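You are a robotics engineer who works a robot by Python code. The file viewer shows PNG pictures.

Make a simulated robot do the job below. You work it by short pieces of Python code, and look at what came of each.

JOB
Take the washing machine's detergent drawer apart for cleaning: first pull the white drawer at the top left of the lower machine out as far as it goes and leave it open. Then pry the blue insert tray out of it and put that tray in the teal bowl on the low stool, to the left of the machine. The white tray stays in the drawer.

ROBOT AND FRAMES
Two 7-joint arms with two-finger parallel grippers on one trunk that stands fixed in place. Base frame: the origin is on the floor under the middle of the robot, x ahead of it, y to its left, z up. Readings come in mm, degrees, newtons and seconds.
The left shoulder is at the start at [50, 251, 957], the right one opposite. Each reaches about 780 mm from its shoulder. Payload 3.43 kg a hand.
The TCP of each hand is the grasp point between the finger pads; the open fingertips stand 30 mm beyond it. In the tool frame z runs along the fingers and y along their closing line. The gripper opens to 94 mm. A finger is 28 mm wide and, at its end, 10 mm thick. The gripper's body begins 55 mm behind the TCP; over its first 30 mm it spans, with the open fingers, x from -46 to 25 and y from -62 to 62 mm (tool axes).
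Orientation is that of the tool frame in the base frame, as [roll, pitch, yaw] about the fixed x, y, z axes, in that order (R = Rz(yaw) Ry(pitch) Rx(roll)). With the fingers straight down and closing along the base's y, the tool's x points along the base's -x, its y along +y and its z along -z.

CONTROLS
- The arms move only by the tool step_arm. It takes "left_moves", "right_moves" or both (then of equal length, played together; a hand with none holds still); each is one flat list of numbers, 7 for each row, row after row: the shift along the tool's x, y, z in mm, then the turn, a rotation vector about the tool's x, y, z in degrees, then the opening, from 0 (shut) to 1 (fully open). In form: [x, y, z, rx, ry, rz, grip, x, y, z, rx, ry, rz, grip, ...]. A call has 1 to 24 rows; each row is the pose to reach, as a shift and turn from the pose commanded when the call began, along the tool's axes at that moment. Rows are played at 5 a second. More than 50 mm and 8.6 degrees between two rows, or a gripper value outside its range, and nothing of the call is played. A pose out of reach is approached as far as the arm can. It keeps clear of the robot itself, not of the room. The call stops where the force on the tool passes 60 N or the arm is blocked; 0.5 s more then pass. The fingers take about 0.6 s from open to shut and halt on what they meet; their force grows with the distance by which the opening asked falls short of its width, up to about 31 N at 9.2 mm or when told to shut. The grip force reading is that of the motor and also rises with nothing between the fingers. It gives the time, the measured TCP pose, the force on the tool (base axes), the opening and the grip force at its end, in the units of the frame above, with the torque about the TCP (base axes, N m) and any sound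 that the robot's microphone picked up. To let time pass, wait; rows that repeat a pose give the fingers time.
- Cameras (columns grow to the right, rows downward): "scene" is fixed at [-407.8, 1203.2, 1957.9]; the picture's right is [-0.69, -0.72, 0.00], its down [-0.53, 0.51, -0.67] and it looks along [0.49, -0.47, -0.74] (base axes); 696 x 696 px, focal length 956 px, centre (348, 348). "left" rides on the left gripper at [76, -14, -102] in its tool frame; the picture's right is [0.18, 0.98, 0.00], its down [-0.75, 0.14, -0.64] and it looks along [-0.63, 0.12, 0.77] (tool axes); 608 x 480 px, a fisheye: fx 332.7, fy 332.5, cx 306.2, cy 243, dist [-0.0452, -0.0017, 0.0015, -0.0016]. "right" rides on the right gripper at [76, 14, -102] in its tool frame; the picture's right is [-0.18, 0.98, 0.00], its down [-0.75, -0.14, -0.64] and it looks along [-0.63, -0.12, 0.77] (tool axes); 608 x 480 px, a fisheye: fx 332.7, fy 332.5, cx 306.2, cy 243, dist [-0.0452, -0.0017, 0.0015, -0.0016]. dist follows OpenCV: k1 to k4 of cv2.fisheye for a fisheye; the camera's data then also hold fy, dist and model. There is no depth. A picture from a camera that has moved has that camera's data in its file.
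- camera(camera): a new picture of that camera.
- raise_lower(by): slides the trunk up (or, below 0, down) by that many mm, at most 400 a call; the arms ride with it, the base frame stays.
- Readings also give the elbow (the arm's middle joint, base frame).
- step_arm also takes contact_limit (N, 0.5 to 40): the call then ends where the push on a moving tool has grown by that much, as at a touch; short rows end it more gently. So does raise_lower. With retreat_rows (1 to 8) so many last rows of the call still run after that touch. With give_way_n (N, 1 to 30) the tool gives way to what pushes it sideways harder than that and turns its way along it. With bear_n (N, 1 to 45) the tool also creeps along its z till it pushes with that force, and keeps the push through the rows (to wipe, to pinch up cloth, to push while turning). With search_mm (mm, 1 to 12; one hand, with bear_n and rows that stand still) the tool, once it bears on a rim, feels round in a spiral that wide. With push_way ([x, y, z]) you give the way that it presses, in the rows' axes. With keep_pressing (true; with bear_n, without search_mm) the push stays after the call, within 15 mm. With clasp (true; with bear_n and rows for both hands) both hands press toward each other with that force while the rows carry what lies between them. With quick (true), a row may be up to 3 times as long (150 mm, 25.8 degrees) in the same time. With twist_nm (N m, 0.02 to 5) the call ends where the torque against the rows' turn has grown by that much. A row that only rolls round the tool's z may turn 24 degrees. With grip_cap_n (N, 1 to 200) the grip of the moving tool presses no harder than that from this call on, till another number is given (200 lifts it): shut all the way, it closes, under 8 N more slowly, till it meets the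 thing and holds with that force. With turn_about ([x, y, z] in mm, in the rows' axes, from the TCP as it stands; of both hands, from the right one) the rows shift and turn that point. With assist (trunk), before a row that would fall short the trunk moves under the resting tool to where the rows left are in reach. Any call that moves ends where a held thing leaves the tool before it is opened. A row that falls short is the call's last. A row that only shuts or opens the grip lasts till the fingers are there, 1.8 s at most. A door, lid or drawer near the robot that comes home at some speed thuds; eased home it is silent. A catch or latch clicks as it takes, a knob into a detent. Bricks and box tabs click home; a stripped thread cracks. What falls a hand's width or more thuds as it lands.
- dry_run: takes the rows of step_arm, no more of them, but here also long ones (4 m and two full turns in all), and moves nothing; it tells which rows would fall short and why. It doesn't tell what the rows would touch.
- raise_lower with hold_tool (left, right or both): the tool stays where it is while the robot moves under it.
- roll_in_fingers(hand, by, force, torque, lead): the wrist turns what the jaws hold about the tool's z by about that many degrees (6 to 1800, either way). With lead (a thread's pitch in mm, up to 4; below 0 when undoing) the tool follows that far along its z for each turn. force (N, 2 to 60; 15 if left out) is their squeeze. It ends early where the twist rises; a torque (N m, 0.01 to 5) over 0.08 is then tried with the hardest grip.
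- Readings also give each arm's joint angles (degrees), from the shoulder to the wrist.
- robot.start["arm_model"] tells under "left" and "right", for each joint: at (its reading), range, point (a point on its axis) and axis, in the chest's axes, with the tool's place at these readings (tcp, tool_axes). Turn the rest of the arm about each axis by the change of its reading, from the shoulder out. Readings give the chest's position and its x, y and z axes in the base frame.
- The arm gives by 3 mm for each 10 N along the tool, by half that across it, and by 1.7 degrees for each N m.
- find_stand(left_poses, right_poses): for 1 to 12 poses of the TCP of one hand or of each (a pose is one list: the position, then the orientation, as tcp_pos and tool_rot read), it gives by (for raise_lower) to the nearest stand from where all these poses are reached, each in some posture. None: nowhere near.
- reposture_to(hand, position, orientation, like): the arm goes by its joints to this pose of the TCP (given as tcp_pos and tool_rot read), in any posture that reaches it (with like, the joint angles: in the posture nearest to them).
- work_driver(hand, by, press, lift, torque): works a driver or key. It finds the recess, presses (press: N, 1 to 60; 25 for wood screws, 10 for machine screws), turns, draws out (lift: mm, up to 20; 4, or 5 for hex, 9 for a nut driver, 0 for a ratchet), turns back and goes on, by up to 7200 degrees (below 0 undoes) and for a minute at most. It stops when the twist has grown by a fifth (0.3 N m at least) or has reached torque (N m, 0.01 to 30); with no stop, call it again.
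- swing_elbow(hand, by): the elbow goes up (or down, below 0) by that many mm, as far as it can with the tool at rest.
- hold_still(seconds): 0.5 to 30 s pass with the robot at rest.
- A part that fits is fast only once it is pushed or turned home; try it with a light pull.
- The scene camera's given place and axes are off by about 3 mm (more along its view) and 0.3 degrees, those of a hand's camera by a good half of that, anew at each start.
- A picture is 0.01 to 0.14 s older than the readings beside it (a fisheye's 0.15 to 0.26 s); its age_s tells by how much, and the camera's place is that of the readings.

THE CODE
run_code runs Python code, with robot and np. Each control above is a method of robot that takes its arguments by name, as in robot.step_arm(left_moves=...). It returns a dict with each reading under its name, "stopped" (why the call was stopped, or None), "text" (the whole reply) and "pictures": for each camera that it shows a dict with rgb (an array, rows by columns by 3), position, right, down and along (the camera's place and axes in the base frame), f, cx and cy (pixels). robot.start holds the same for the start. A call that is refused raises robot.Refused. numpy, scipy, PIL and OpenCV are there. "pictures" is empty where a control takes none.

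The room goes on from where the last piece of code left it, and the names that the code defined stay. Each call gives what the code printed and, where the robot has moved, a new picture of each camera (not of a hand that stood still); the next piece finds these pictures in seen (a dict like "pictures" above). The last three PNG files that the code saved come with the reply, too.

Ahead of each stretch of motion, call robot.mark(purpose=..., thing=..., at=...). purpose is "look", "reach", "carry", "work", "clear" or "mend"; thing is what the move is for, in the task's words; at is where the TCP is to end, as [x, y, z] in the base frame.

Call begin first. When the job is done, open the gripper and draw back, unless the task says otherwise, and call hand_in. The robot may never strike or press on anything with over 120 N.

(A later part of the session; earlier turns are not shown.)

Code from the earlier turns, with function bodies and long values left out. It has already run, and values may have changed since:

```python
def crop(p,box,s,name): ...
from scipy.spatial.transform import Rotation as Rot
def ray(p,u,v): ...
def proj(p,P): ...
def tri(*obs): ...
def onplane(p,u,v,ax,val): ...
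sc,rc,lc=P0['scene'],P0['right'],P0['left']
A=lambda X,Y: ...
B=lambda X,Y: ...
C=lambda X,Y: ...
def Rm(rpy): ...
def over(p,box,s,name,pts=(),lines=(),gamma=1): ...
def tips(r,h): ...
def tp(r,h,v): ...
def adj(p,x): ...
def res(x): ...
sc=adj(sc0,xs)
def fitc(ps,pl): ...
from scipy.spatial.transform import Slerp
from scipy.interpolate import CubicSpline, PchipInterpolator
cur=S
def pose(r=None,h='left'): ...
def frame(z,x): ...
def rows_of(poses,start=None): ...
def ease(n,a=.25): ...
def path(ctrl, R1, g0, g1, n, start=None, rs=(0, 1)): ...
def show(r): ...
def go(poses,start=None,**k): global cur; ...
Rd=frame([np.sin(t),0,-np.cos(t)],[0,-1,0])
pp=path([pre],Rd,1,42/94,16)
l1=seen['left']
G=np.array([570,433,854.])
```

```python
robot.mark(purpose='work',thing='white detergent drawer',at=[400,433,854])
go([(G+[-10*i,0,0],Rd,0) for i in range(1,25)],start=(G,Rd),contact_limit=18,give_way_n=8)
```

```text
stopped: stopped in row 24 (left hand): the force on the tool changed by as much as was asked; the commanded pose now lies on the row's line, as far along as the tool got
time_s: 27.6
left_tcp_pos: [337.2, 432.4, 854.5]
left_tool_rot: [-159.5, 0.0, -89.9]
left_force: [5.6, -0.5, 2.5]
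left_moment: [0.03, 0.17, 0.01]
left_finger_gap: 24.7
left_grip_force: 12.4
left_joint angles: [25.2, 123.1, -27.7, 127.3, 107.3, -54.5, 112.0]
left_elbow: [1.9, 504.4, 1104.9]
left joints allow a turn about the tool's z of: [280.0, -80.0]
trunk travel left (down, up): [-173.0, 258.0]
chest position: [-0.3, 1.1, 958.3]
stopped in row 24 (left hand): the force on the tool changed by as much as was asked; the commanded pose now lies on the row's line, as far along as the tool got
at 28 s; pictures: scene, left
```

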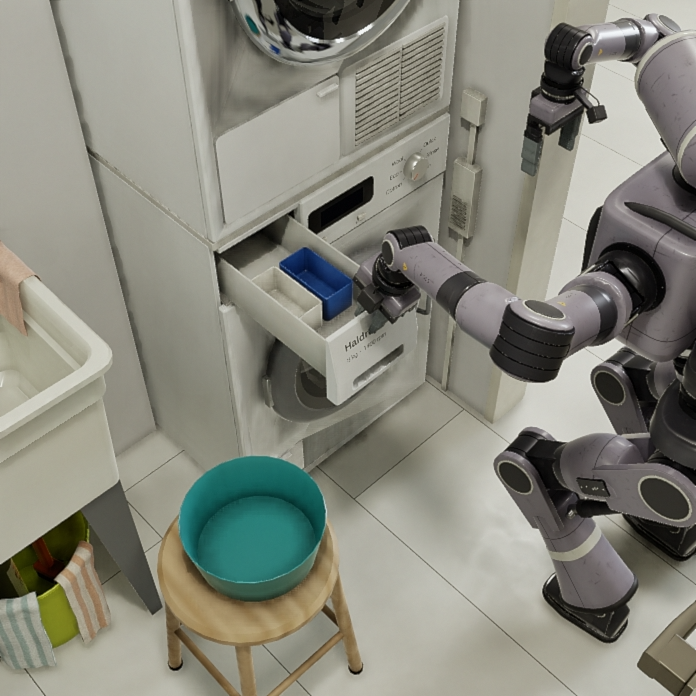

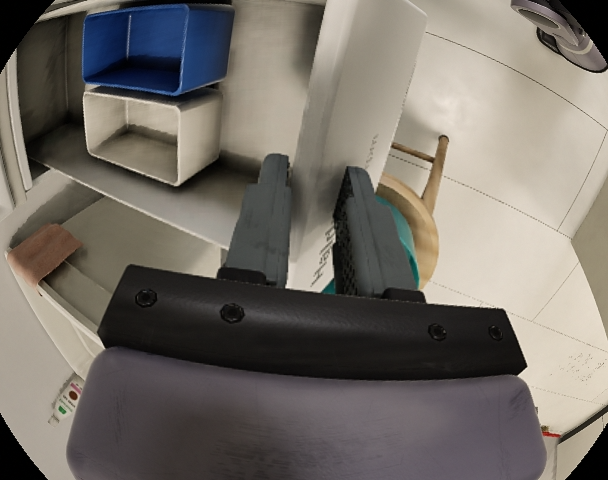

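```python
def avg(cam,n=4):
    ps=[robot.camera(camera=cam)['pictures'][cam] for _ in range(n)]
    q=dict(sc if cam=='scene' else ps[-1]); q['rgb']=np.mean([p['rgb'] for p in ps],0).astype(np.uint8); return q
s2=avg('scene'); l2=avg('left'); r2=avg('right')
over(s2,(210,200,410,370),6,'a.png',gamma=.8)
over(l2,(10,0,270,220),5,'b.png',gamma=.8)
over(r2,(448,40,608,340),4,'c.png',gamma=.8)
```

```text
at 31 s; pictures: a.png, b.png, c.png
```

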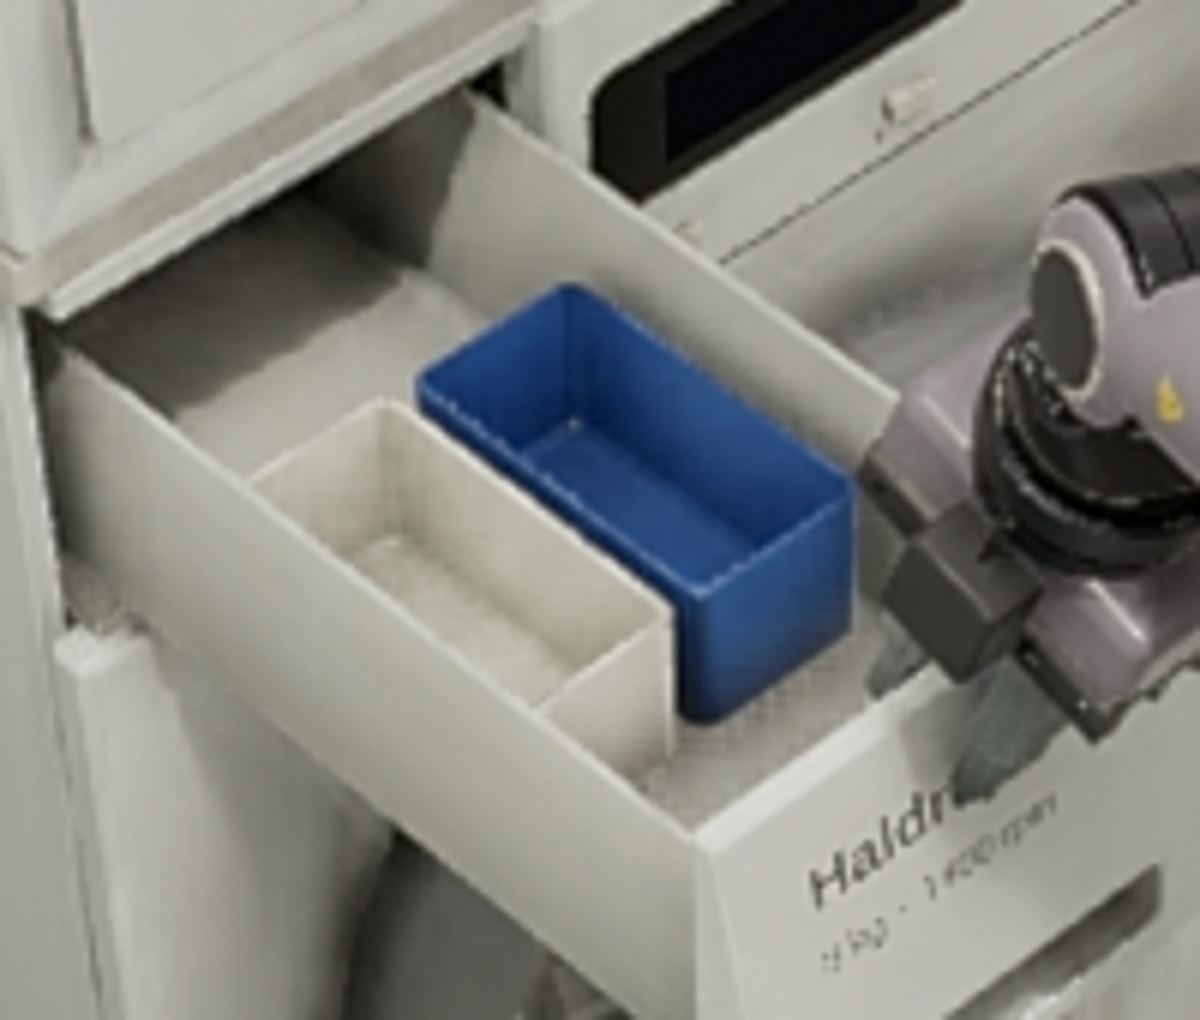

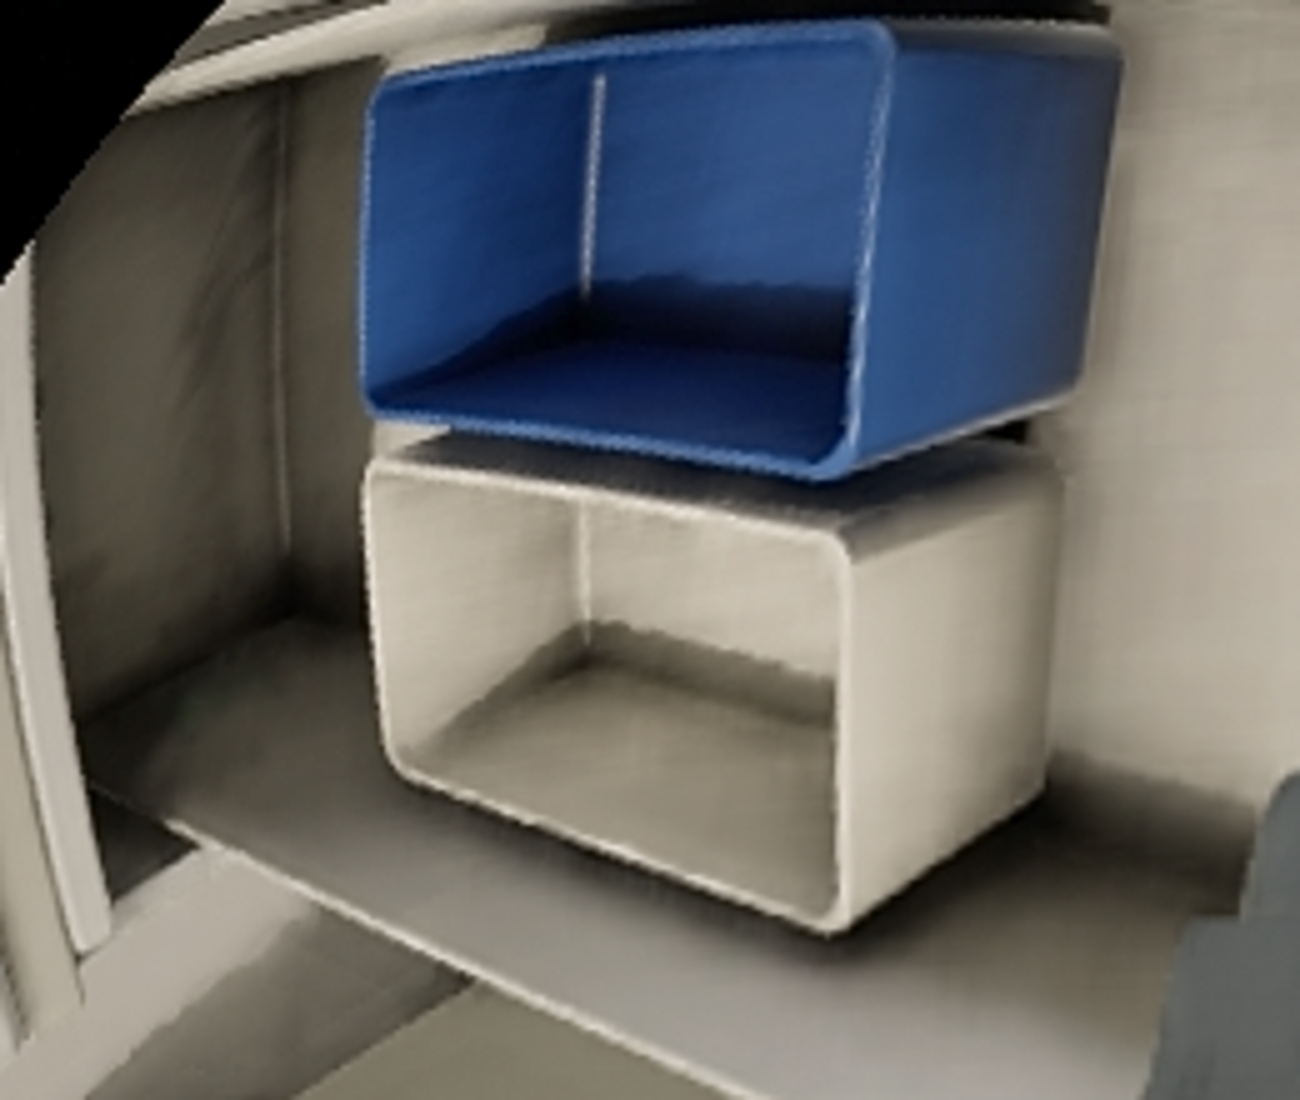

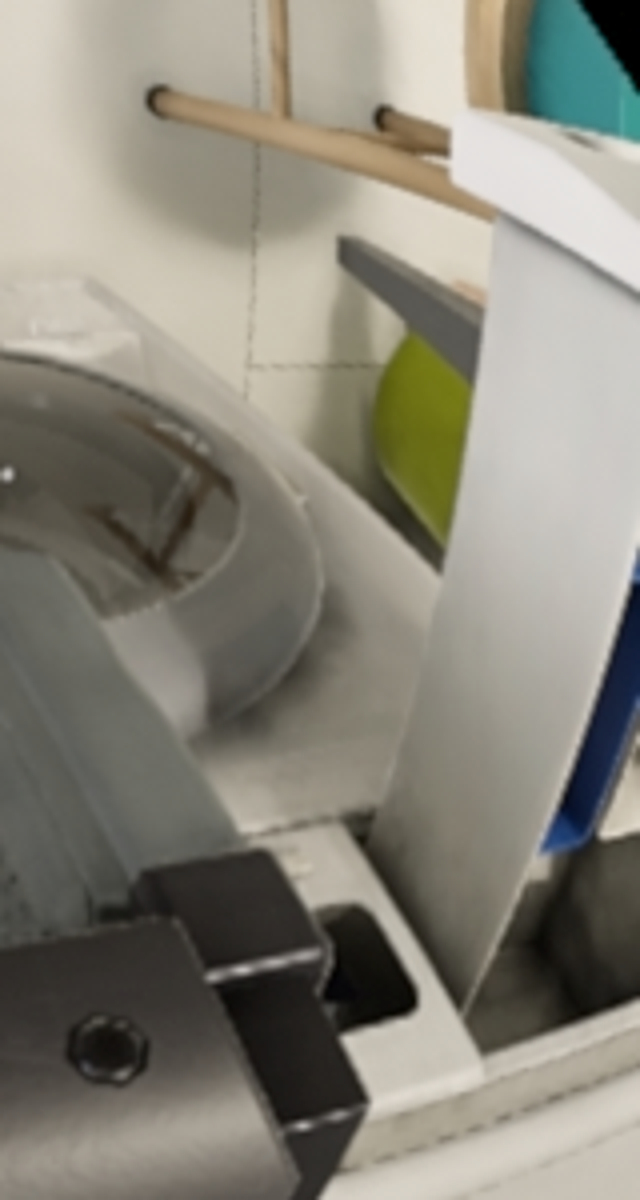

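```python
A2=lambda X,Y:(s2,210+X/6-.5,200+Y/6-.5)
L2=lambda X,Y:(l2,10+X/5-.5,Y/5-.5)
for n,a,b in [('blue rear right',(570,279),(372,85)),('blue rear left',(411,381),(360,412)),('blue front left',(699,598),(853,482)),('blue front right',(862,486),(897,18)),('blue front left bottom',(700,728),(1080,402)),('blue front right bottom',(857,625),(1125,35)),('white rear right',(386,394),(364,456)),('white front right',(678,610),(853,530))]:
    print(n,tri(A2(*a),L2(*b)))
for z in(815,820,825):
    print(z,'left wall',onplane(*A2(250,487),2,z),onplane(*A2(680,830),2,z),onplane(*L2(170,822),2,z),onplane(*L2(720,1085),2,z),'right',onplane(*A2(480,100),2,z),onplane(*A2(890,400),2,z),onplane(r2,448+470/4,40+1015/4,2,z),onplane(r2,448+637/4,40+550/4,2,z))
print('rear wall foot',onplane(*L2(290,580),2,745))
```

```text
blue rear right (array([593.3, 354.7, 777.1]), array([0.2, 0.2]))
blue rear left (array([591.4, 420.4, 778.6]), array([0.4, 0.4]))
blue front left (array([462.9, 421.2, 778.7]), array([1., 1.]))
blue front right (array([465.9, 352.9, 775.6]), array([1.1, 1.1]))
blue front left bottom (array([463.8, 419.9, 721.2]), array([2.3, 2.3]))
blue front right bottom (array([465.7, 354.4, 718.6]), array([1.2, 1.2]))
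white rear right (array([592.2, 429.6, 778. ]), array([0.1, 0.1]))
white front right (array([463.4, 428.7, 778.1]), array([1.4, 1.4]))
815 left wall [558.3 507.1 815. ] [376.  508.4 815. ] [634.2 501.3 815. ] [457.8 501.5 815. ] right [640.2 347.7 815. ] [458.2 350.  815. ] [642.5 351.9 815. ] [433.1 346.3 815. ]
820 left wall [554.1 510.1 820. ] [372.6 511.5 820. ] [622.8 496.1 820. ] [452.7 496.3 820. ] right [635.6 351.4 820. ] [454.4 353.7 820. ] [634.7 345.  820. ] [429.6 339.4 820. ]
825 left wall [549.9 513.2 825. ] [369.2 514.5 825. ] [611.4 491.  825. ] [447.6 491.2 825. ] right [631.  355.2 825. ] [450.6 357.4 825. ] [627. 338. 825.] [426.2 332.6 825. ]
rear wall foot [685.4 478.8 745. ]
at 31 s; pictures: none, as the robot has not moved
```

```python
p,R=pose()
robot.mark(purpose='work',thing='white detergent drawer',at=[335,432,854])
go([(p+[-4*i,0,0],R,0) for i in range(1,11)],contact_limit=15)
```

```text
stopped: stopped in row 3 (left hand): the force on the tool changed by as much as was asked; the commanded pose now lies on the row's line, as far along as the tool got
time_s: 32.4
left_tcp_pos: [337.1, 432.5, 854.9]
left_tool_rot: [-159.3, -0.2, -90.0]
left_force: [7.1, 0.3, 1.8]
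left_moment: [0.02, 0.1, 0.01]
left_finger_gap: 24.7
left_grip_force: 12.8
left_joint angles: [25.8, 123.1, -28.2, 127.5, 107.3, -54.2, 112.0]
left_elbow: [-2.0, 504.2, 1106.0]
left joints allow a turn about the tool's z of: [280.0, -80.0]
trunk travel left (down, up): [-173.0, 258.0]
chest position: [-0.3, 1.3, 958.4]
stopped in row 3 (left hand): the force on the tool changed by as much as was asked; the commanded pose now lies on the row's line, as far along as the tool got
at 32 s; pictures: scene
```

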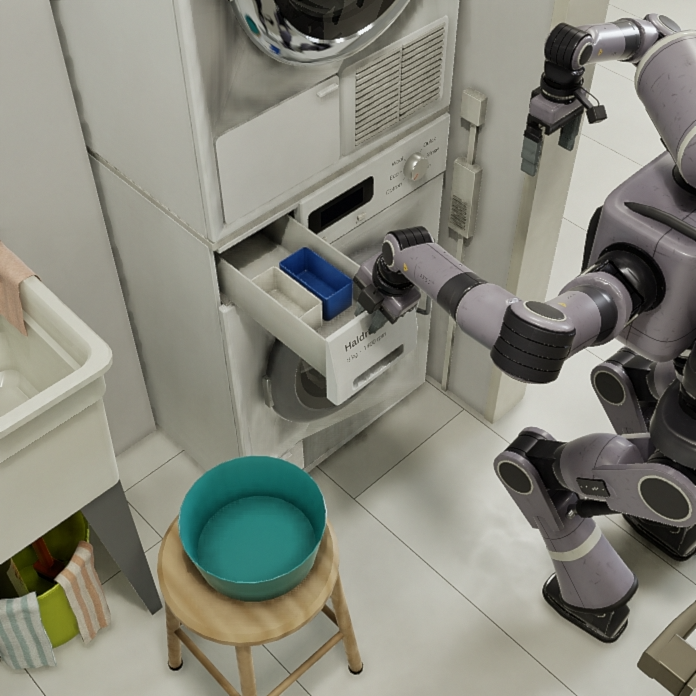

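```python
Rv=frame([0,0,-1],[0,-1,0])
p,R=pose()
pp=path([[330,432,950],[465,387,945],[465,387,830]],Rv,42/94,32/94,12,rs=(.2,.9))
for q,Rq,g in pp:
    print(q,[ (q+Rq@np.array([0,s,30]))[[0,2]] for s in (g*47,g*47+10)])
print(robot.dry_run(left_moves=rows_of(pp))['text'])
robot.mark(purpose='clear',thing='white detergent drawer',at=[340,432,900])
go([(p,R,42/94)])
robot.mark(purpose='reach',thing='blue insert tray',at=[465,387,768])
go(pp)
```

```text
[336.9 432.4 859.2] [array([327.9, 823.8]), array([318.6, 820.3])]
[337.4 431.9 872.2] [array([328.8, 836.9]), array([319.4, 833.4])]
[343.5 429.2 892.8] [array([335.2, 857.7]), array([325.9, 854.1])]
[359.7 423.1 912. ] [array([350.6, 877.3]), array([341.1, 874.1])]
[382.6 415.  921. ] [array([372. , 887.1]), array([362.4, 884.4])]
[407.1 406.6 919.6] [array([395.1, 886.5]), array([385.3, 884.4])]
[429.6 398.9 909.2] [array([416.3, 876.9]), array([406.4, 875.4])]
[447.4 392.9 891.3] [array([432.9, 859.9]), array([422.9, 859. ])]
[459.1 389.  868.4] [array([443.3, 837.9]), array([433.3, 837.5])]
[463.9 387.4 847.3] [array([447.5, 817.3]), array([437.5, 817.3])]
[464.9 387.  834.3] [array([448.8, 804.3]), array([438.8, 804.3])]
[465. 387. 830.] [array([449., 800.]), array([439., 800.])]
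every row is in reach
stopped: None
time_s: 36.8
left_tcp_pos: [337.0, 432.3, 854.7]
left_tool_rot: [-159.5, -0.1, -90.0]
left_force: [-0.5, -1.0, -0.2]
left_mean force: [1.46, 0.13, 0.94]
left_moment: [0.0, -0.01, 0.03]
left_finger_gap: 41.7
left_grip_force: 0.0
left_joint angles: [25.3, 122.9, -27.7, 127.1, 107.6, -54.8, 111.8]
left_elbow: [2.1, 506.5, 1103.1]
left joints allow a turn about the tool's z of: [280.0, -80.0]
trunk travel left (down, up): [-173.0, 258.0]
chest position: [-0.6, 1.3, 958.3]
stopped: None
time_s: 39.7
left_tcp_pos: [463.3, 389.4, 830.1]
left_tool_rot: [-179.9, 0.0, -89.9]
left_force: [0.2, 0.3, 1.0]
left_moment: [-0.01, 0.0, 0.0]
left_finger_gap: 31.9
left_grip_force: 0.1
left_joint angles: [-39.0, 134.3, 23.9, 90.7, 125.2, -69.0, 108.3]
left_elbow: [198.2, 456.8, 1113.1]
left joints allow a turn about the tool's z of: [290.0, -70.0]
trunk travel left (down, up): [-173.0, 258.0]
chest position: [-0.6, 1.3, 958.0]
at 40 s; pictures: scene, left
```

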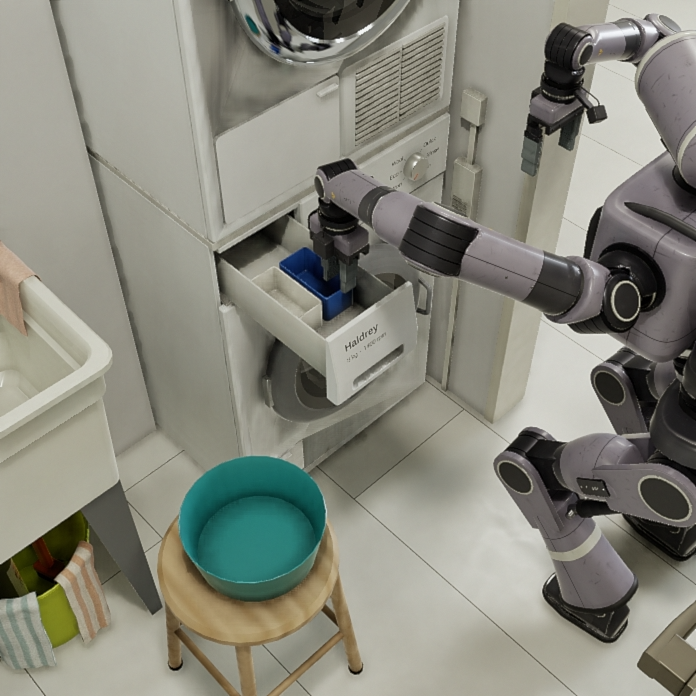

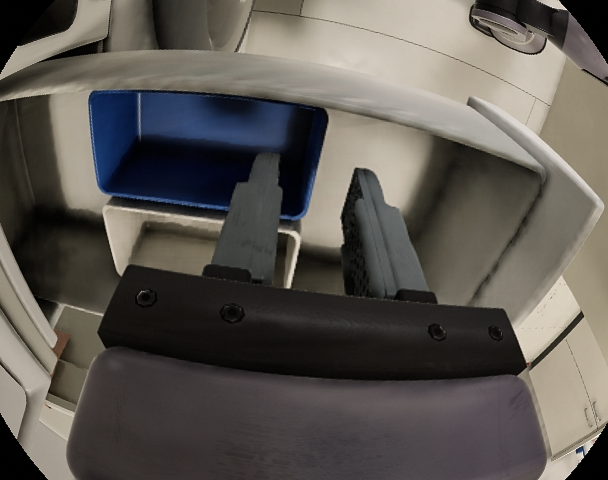

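```python
l3=avg('left',2)
over(l3,(70,60,400,300),4,'a.png',lines=[[(464,354,777),(464,421,777),(592,421,777),(592,354,777),(464,354,777)]],gamma=.7)
for uv in [(327,115),(305,218),(100,195),(89,93)]: print(onplane(l3,*uv,2,777))
print(tri((l3,305,222),L2(853,482),A2(699,598)))
print(l3['position'])
```

```text
[458.9 360.  777. ]
[458.1 423.3 777. ]
[591.4 426.9 777. ]
[591.3 358.2 777. ]
(array([459.7, 421.8, 782. ]), array([1.6, 1.9, 2.1]))
[477.8 312.7 934.1]
at 43 s; pictures: a.png
```

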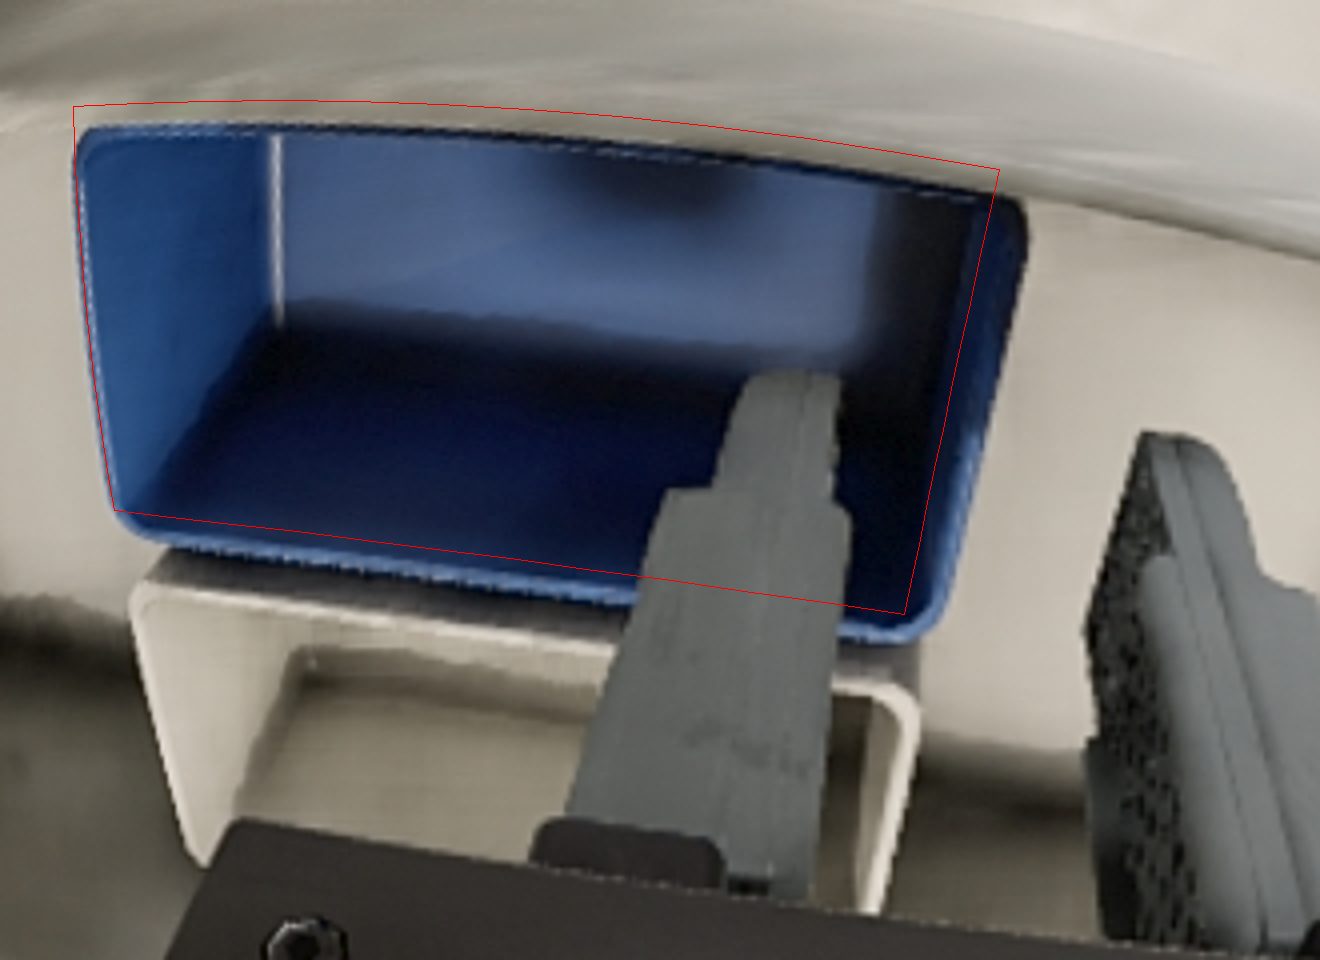

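```python
r=robot.camera(camera='left'); print(r.get('left_tcp_pos'))
if 'left_tcp_pos' in r: cur=r
G2=np.array([460.5,390,771.])
go(path([G2],Rv,32/94,20/94,6),contact_limit=8)
```

```text
None
stopped: None
time_s: 48.2
left_tcp_pos: [462.5, 390.1, 771.6]
left_tool_rot: [-179.9, 0.0, -89.9]
left_force: [-0.3, 0.1, -0.1]
left_moment: [0.0, 0.01, -0.01]
left_finger_gap: 19.9
left_grip_force: 0.0
left_joint angles: [-45.6, 133.8, 22.6, 92.5, 122.0, -60.9, 110.0]
left_elbow: [212.8, 459.5, 1090.5]
left joints allow a turn about the tool's z of: [290.0, -70.0]
trunk travel left (down, up): [-173.0, 258.0]
chest position: [-0.6, 1.3, 958.0]
at 48 s; pictures: scene, left
```

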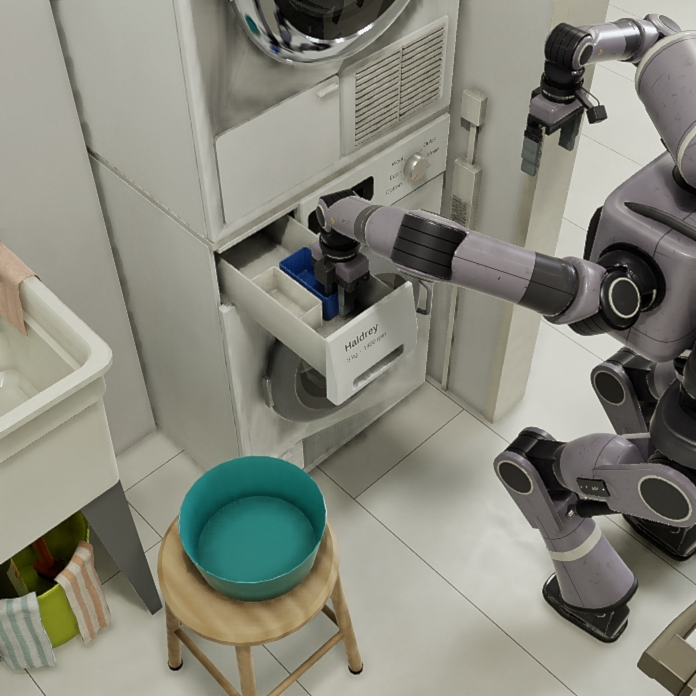

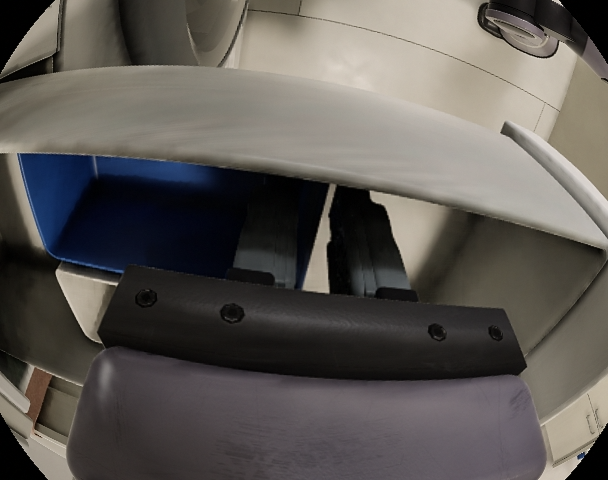

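```python
l4=seen['left']
print(onplane(l4,327,190,2,781),onplane(l4,305,280,2,781))
p,R=pose()
go([(p+[-2.5,0,0],R,.12),(p+[-2.5,0,0],R,0)],grip_cap_n=200)
```

```text
[459.9 365.5 781. ] [459.3 408.1 781. ]
stopped: None
time_s: 51.9
left_tcp_pos: [459.4, 388.5, 771.9]
left_tool_rot: [-179.9, 0.0, -89.9]
left_force: [-0.2, 0.6, -0.1]
left_moment: [0.0, -0.01, -0.04]
left_finger_gap: 6.3
left_grip_force: 30.8
left_joint angles: [-44.9, 133.5, 22.3, 93.3, 121.7, -60.8, 110.3]
left_elbow: [212.9, 460.8, 1092.2]
left joints allow a turn about the tool's z of: [290.0, -70.0]
trunk travel left (down, up): [-173.0, 258.0]
chest position: [-0.6, 1.3, 958.0]
at 52 s; pictures: scene, left
```

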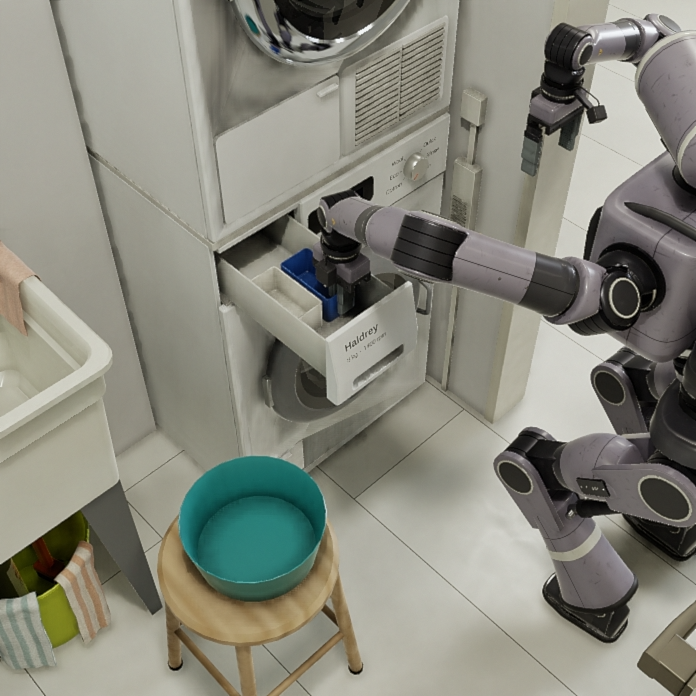

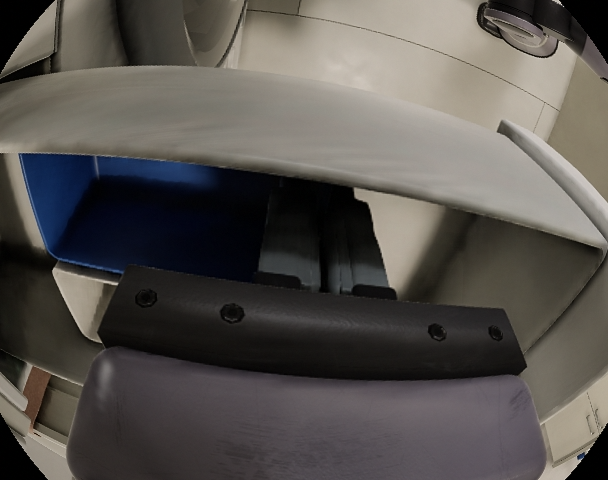

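```python
pg,Rg=pose(); piv=np.array([590,389,721.])
def pry(a,dz):
    Q=Rot.from_euler('y',a,degrees=True).as_matrix(); return (piv+Q@(pg-piv)+[0,0,dz],Q@Rg,0)
pp=[pry(a,0) for a in (.5,1.2,2,3,4,5)]+[pry(5,d) for d in (4,8,13,18)]
robot.mark(purpose='work',thing='blue insert tray',at=[float(v) for v in pp[-1][0]])
go(pp,contact_limit=25)
```

```text
stopped: None
time_s: 54.4
left_tcp_pos: [463.8, 389.4, 801.2]
left_tool_rot: [175.2, -0.2, -89.8]
left_force: [0.5, -0.9, -0.9]
left_moment: [-0.04, -0.02, 0.04]
left_finger_gap: 6.3
left_grip_force: 30.6
left_joint angles: [-45.3, 135.9, 24.9, 87.1, 127.0, -70.1, 106.4]
left_elbow: [219.5, 452.2, 1100.4]
left joints allow a turn about the tool's z of: [280.0, -70.0]
trunk travel left (down, up): [-173.0, 258.0]
chest position: [-0.6, 1.3, 958.0]
at 54 s; pictures: scene, left
```

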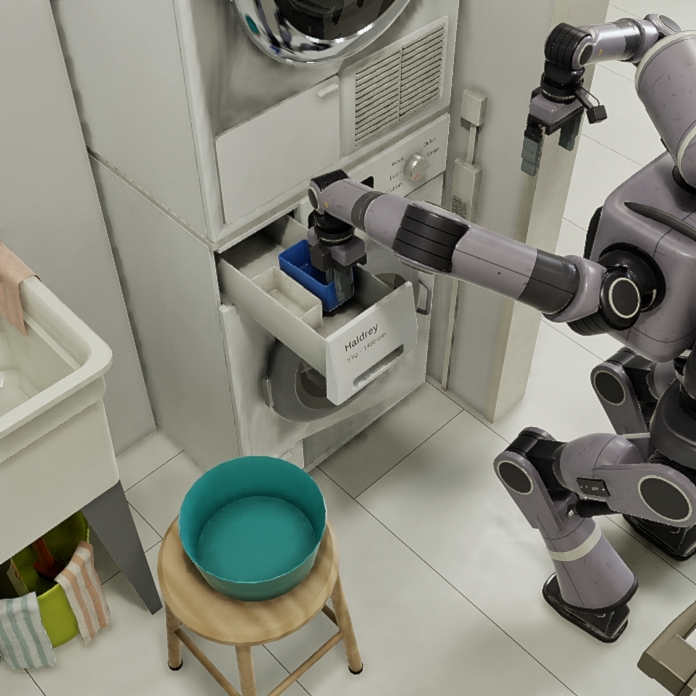

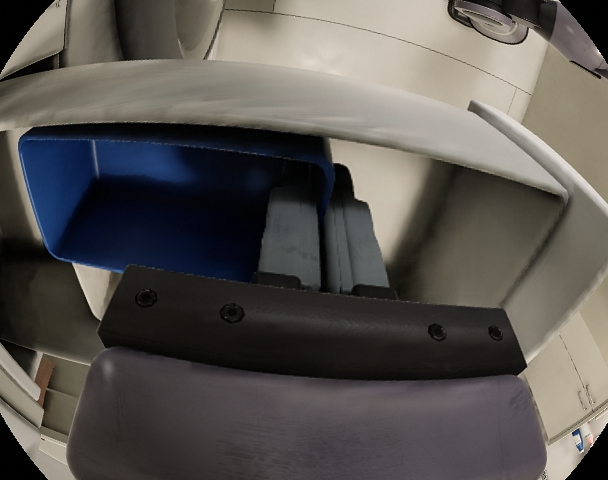

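```python
l5=seen['left']
for z in (800,850,900): print(z,onplane(sc,111,355,2,z),onplane(sc,95,372,2,z),onplane(sc,0,430,2,z),onplane(sc,38,277,2,z))
print('sink bottom corner',tri((sc,118,480),(lc,478,236)))
for z in (800,850,900): print(z,'lc rim',onplane(lc,540,346,2,z),onplane(lc,600,343,2,z),'l2 rim',onplane(l2,100,250,2,z),onplane(l2,60,290,2,z))
BC=np.array([327.6,720.7])
for a in (0,30,45,60,90):
    Rb=Rot.from_euler('z',a,degrees=True).as_matrix()@Rv
    d=np.array([np.cos(np.radians(a)),np.sin(np.radians(a))]); t2=BC-54*d
    print(a,t2,robot.dry_run(left_moves=rows_of([([450,392,920],Rv,0),([*t2,900],Rb,0),([*t2,660],Rb,0),([*t2,560],Rb,0),([*t2,512],Rb,0)]))['text'])
over(sc,(0,220,260,640),3,'a.png')
```

```text
800 [594.9 772.  800. ] [582.3 810.9 800. ] [584.1 979.3 800. ] [834.4 760.3 800. ]
850 [551.5 790.6 850. ] [539.4 827.9 850. ] [541.2 988.9 850. ] [780.6 779.4 850. ]
900 [508.1 809.2 900. ] [496.6 844.8 900. ] [498.2 998.5 900. ] [726.9 798.5 900. ]
sink bottom corner (array([543.7, 843.2, 571.7]), array([0.8, 0.8]))
800 lc rim [600.9 943.9 800. ] [ 616.8 1234.5  800. ] l2 rim [572.4 602.2 800. ] [777.1 803.6 800. ]
850 lc rim [525.  836.8 850. ] [ 537.6 1065.6  850. ] l2 rim [489.3 523.3 850. ] [628.1 659.8 850. ]
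900 lc rim [449.1 729.7 900. ] [458.3 896.6 900. ] l2 rim [406.1 444.3 900. ] [479.1 516.1 900. ]
0 [273.6 720.7] every row is in reach
30 [280.8 693.7] every row is in reach
45 [289.4 682.5] every row is in reach
60 [300.6 673.9] every row is in reach
90 [327.6 666.7] every row is in reach
at 57 s; pictures: scene, a.png
```

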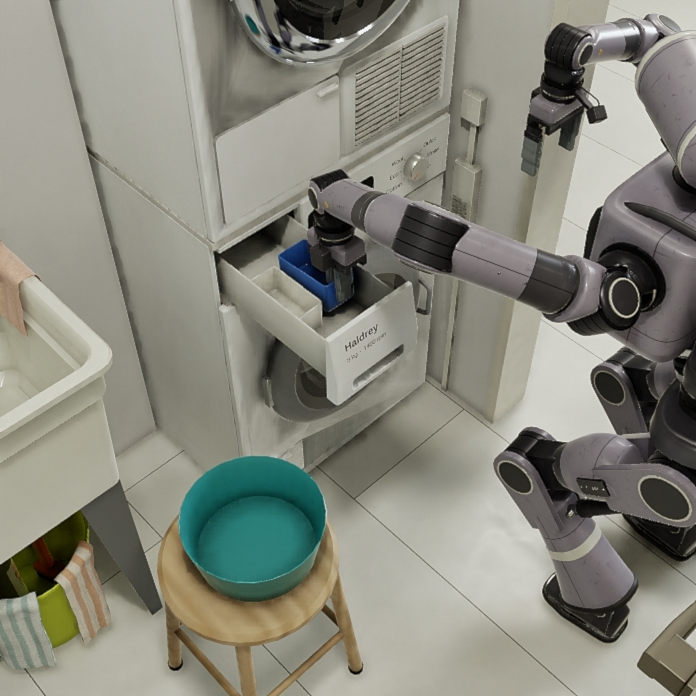

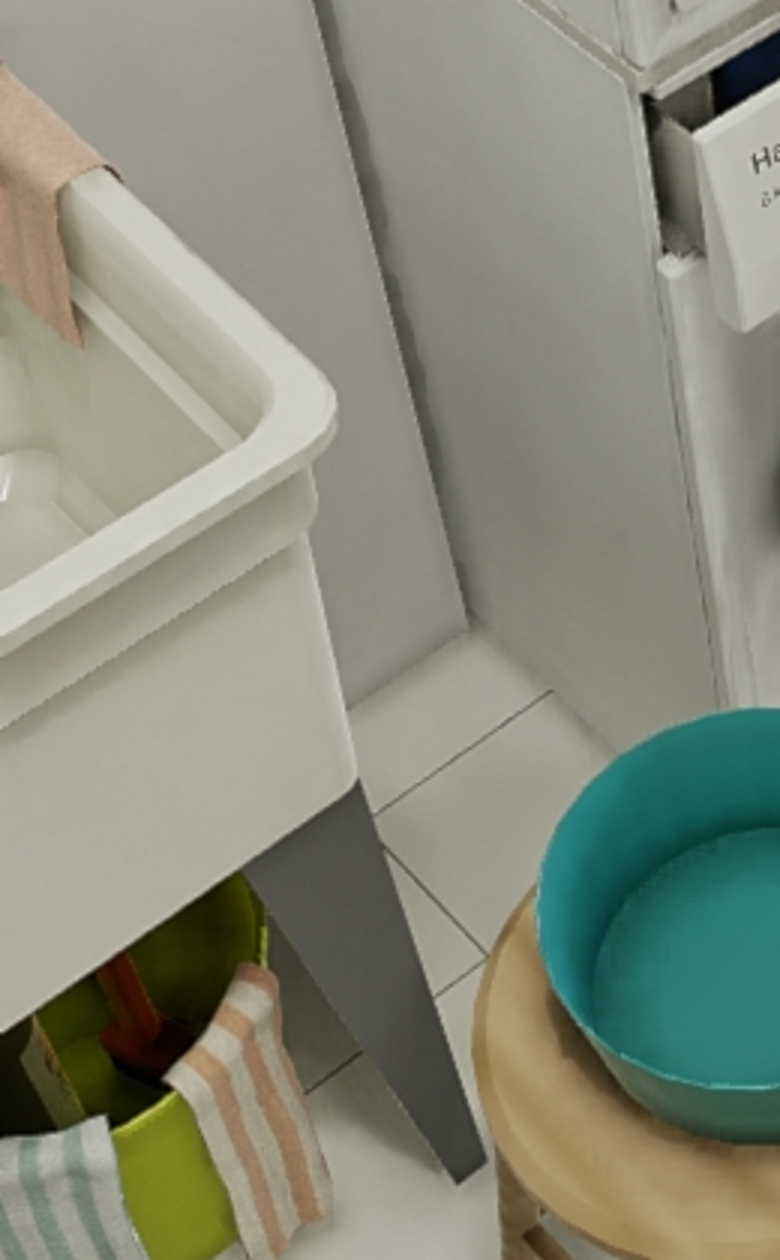

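```python
def spath(way,R1,g0,g1,n,rs=(0,1),a=.25,start=None):
    p0,R0=start or pose(); W=np.array([p0]+[np.array(w,float) for w in way])
    s=np.r_[0,np.cumsum(np.linalg.norm(np.diff(W,axis=0),axis=1))]; f=PchipInterpolator(s/s[-1],W)
    sl=Slerp([0,1],Rot.from_matrix([R0,R1]))
    return [(f(min(u,1)),sl(np.clip((u-rs[0])/(rs[1]-rs[0]),0,1)).as_matrix(),g0+(g1-g0)*min(u,1)) for u in ease(n,a)]
Rb=Rot.from_euler('z',30,degrees=True).as_matrix()@Rv
T2=np.array([281,694.])
way=[[461,391,880],[445,440,935],[400,550,935],[320,665,860],[284,692,750],[*T2,650]]
pp=spath(way,Rb,0,0,24,rs=(.15,.8))
tray=np.array([Rg.T@(np.array([x,y,z])-pg) for x in np.linspace(440,591,8) for y in np.linspace(356,424,5) for z in(721,781)])
cam=np.array([[76+a,-14+b,-102+c] for a in(-25,25) for b in(-25,25) for c in(-25,25)])
boxes={'plate':([320,339,705],[353,529,847]),'lwall':([350,500,715],[640,510,816]),'rwall':([350,343,715],[640,350,816]),'white':([458,429,720],[593,498,782]),'mach':([622,-70,0],[1200,530,1700]),'sink':([490,790,560],[1000,1400,900])}
dense=spath(way,Rb,0,0,200,rs=(.15,.8))
for k,(lo,hi) in boxes.items():
    ds=[np.min(np.linalg.norm(np.maximum(0,np.maximum(np.array(lo)-(q+np.r_[tray,cam]@Rq.T),(q+np.r_[tray,cam]@Rq.T)-np.array(hi))),axis=1)) for q,Rq,_ in dense]
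    print(k,round(min(ds),1),np.argmin(ds),round(ds[0],1))
Q=np.array([q for q,_,_ in pp]); print(Q, np.linalg.norm(np.diff(Q,axis=0),axis=1))
print(robot.dry_run(left_moves=rows_of(pp))['text'])
```

```text
plate 38.8 97 87.1
lwall 58.8 63 74.9
rwall 6.7 0 6.7
white 3.7 29 4.1
mach 26.2 0 26.2
sink 73.4 120 364.9
[[463.8 389.4 804.6]
 [463.7 389.4 814.7]
 [463.4 389.6 830.9]
 [462.6 390.  852.2]
 [461.2 390.9 877. ]
 [456.7 402.9 908. ]
 [447.6 432.4 933.5]
 [437.  462.3 935. ]
 [423.6 497.3 935. ]
 [408.6 532.5 935. ]
 [392.6 563.5 933.8]
 [373.9 594.6 923.3]
 [353.9 624.1 905. ]
 [334.9 648.9 882.3]
 [319.3 665.7 858.7]
 [305.1 677.2 830.1]
 [292.4 686.4 794.9]
 [284.7 691.5 758.2]
 [282.8 692.8 726. ]
 [281.8 693.5 699.1]
 [281.3 693.8 677.8]
 [281.1 694.  662.4]
 [281.  694.  653.1]
 [281.  694.  650. ]] [10.1 16.2 21.3 24.9 33.5 40.  31.8 37.5 38.3 34.9 37.7 40.1 38.6 32.9
 33.9 38.5 37.9 32.3 26.9 21.3 15.4  9.3  3.1]
every row is in reach
at 60 s; pictures: scene
```

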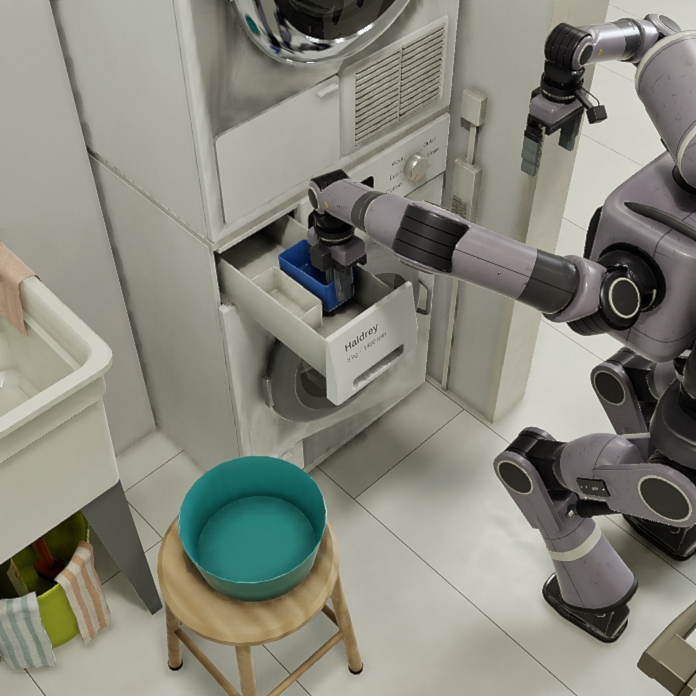

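```python
robot.mark(purpose='carry',thing='blue insert tray',at=[281,694,524])
go(pp)
```

```text
stopped: None
time_s: 65.5
left_tcp_pos: [282.7, 695.1, 650.8]
left_tool_rot: [179.8, 0.2, -60.6]
left_force: [0.7, 0.3, -0.4]
left_moment: [-0.04, 0.03, 0.0]
left_finger_gap: 6.3
left_grip_force: 31.7
left_joint angles: [19.4, 92.3, -48.7, 65.5, 104.9, -64.9, 90.3]
left_elbow: [63.6, 547.3, 958.9]
left joints allow a turn about the tool's z of: [260.0, -80.0]
trunk travel left (down, up): [-173.0, 258.0]
chest position: [-0.6, 1.4, 958.5]
at 66 s; pictures: scene, left
```

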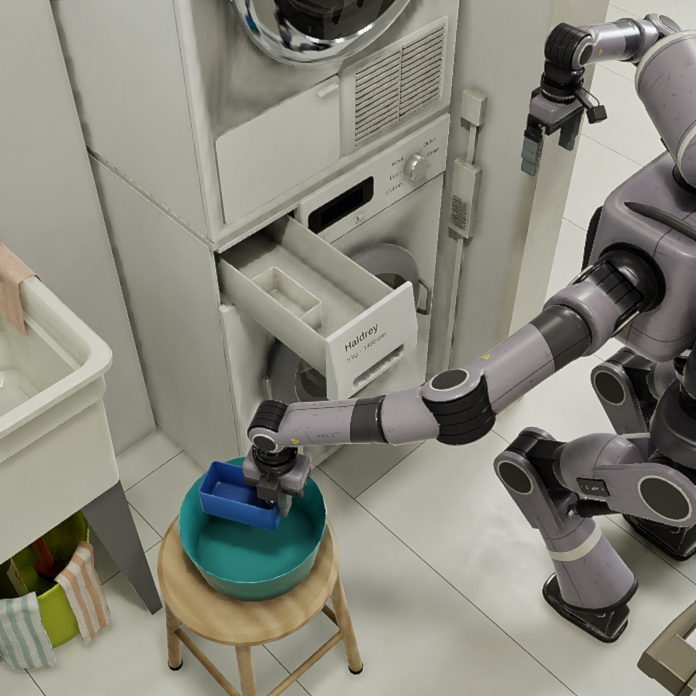

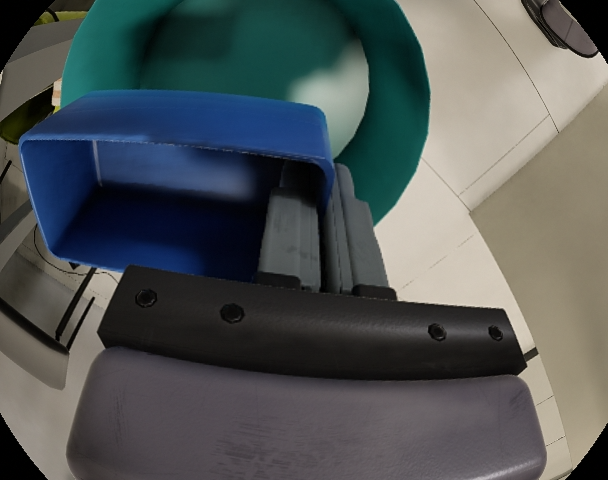

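```python
l6=seen['left']
circ=lambda r,z:[(BC[0]+r*np.cos(a),BC[1]+r*np.sin(a),z) for a in np.linspace(0,2*np.pi,40)]
p,R=pose()
foot=[np.array([280,693,523])+R@Rg.T@(np.array([x,y,721])-pg) for x,y in[(459,356),(591,356),(591,424),(459,424),(459,356)]]
print([round(np.linalg.norm(f[:2]-BC)) for f in foot],foot)
over(l6,(0,0,608,300),2,'a.png',lines=[circ(123.8,571),circ(103,473),foot])
```

```text
[65, 83, 84, 66, 65] [array([295.2, 664.5, 472. ]), array([410.3, 729.1, 471.3]), array([377.1, 788.4, 471.5]), array([262. , 723.8, 472.2]), array([295.2, 664.5, 472. ])]
at 66 s; pictures: a.png
```

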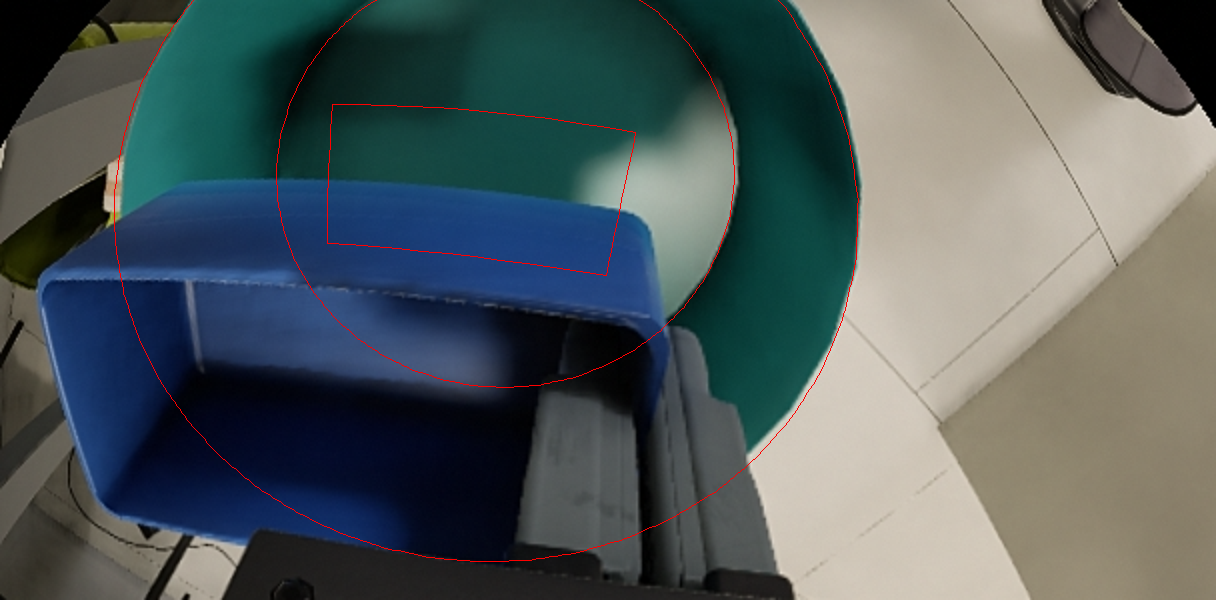

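```python
p,R=pose()
go(path([[281,693.5,545]],R,0,0,6))
if cur['stopped'] is None:
    p,R=pose()
    go([(p+[0,0,-3*i],R,0) for i in range(1,12)],contact_limit=3)
```

```text
stopped: None
time_s: 69.8
left_tcp_pos: [280.5, 693.0, 546.0]
left_tool_rot: [179.9, 0.2, -60.6]
left_force: [-0.3, -0.2, 0.4]
left_moment: [0.01, 0.04, 0.0]
left_finger_gap: 6.3
left_grip_force: 30.5
left_joint angles: [18.7, 76.5, -49.6, 50.4, 99.4, -58.7, 85.2]
left_elbow: [86.4, 538.1, 880.0]
left joints allow a turn about the tool's z of: [250.0, -80.0]
trunk travel left (down, up): [-173.0, 258.0]
chest position: [-0.6, 1.3, 958.5]
stopped: stopped in row 10 (left hand): the force on the tool changed by as much as was asked; the commanded pose now lies on the row's line, as far along as the tool got
time_s: 72.2
left_tcp_pos: [281.2, 695.8, 523.5]
left_tool_rot: [179.9, 0.2, -60.6]
left_force: [0.8, 0.2, 1.1]
left_moment: [-0.02, -0.05, 0.01]
left_finger_gap: 6.3
left_grip_force: 31.0
left_joint angles: [19.6, 72.2, -49.3, 44.8, 98.1, -58.1, 82.4]
left_elbow: [97.1, 531.0, 863.7]
left joints allow a turn about the tool's z of: [250.0, -90.0]
trunk travel left (down, up): [-173.0, 258.0]
chest position: [-0.6, 1.3, 958.5]
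stopped in row 10 (left hand): the force on the tool changed by as much as was asked; the commanded pose now lies on the row's line, as far along as the tool got
at 72 s; pictures: scene, left
```

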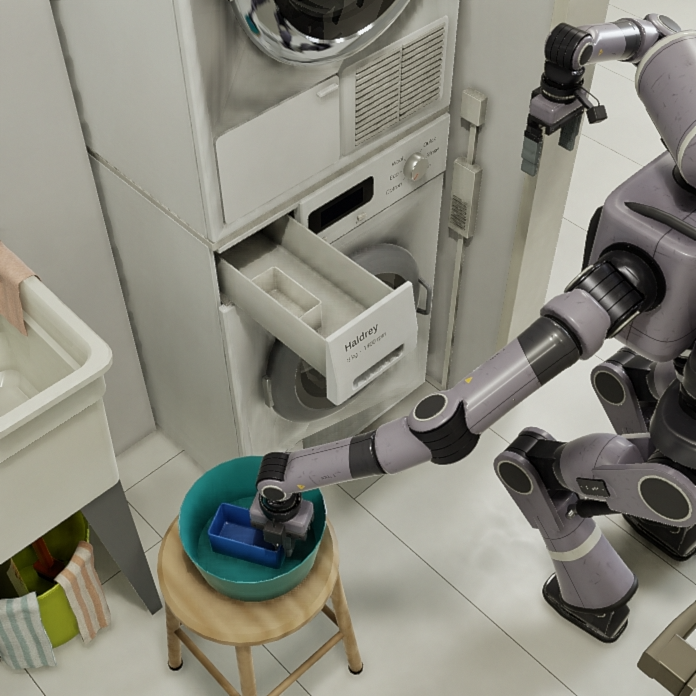

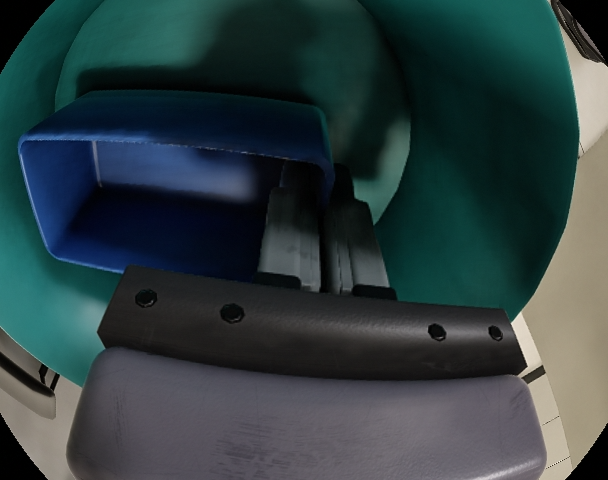

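```python
robot.mark(purpose='clear',thing='blue insert tray',at=[215,675,780])
p,R=pose()
go([(p,R,32/94)])
pp=path([p+[0,0,150],[215,675,780]],R,32/94,32/94,10)
pp=[(q,Rq,float(np.interp(q[2],[620,770],[32/94,1]))) for q,Rq,_ in pp]
go(pp)
```

```text
stopped: None
time_s: 73.2
left_tcp_pos: [279.8, 693.9, 522.6]
left_tool_rot: [179.9, 0.2, -60.6]
left_force: [0.0, -0.1, 0.9]
left_mean force: [0.29, -0.08, 0.5]
left_moment: [-0.01, -0.03, 0.03]
left_finger_gap: 32.4
left_grip_force: 0.1
left_joint angles: [19.3, 72.5, -49.3, 45.3, 98.3, -57.9, 82.7]
left_elbow: [96.5, 535.1, 863.0]
left joints allow a turn about the tool's z of: [250.0, -90.0]
trunk travel left (down, up): [-173.0, 258.0]
chest position: [-0.6, 1.3, 958.5]
stopped: None
time_s: 75.7
left_tcp_pos: [215.9, 673.6, 779.7]
left_tool_rot: [-180.0, 0.4, -60.2]
left_force: [0.0, -0.3, -0.1]
left_moment: [-0.01, -0.03, -0.01]
left_finger_gap: 93.7
left_grip_force: 0.1
left_joint angles: [22.1, 121.2, -58.8, 86.8, 124.2, -62.7, 86.5]
left_elbow: [7.3, 515.0, 1090.6]
left joints allow a turn about the tool's z of: [260.0, -110.0]
trunk travel left (down, up): [-173.0, 258.0]
chest position: [-0.6, 1.3, 958.5]
at 76 s; pictures: scene, left
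```

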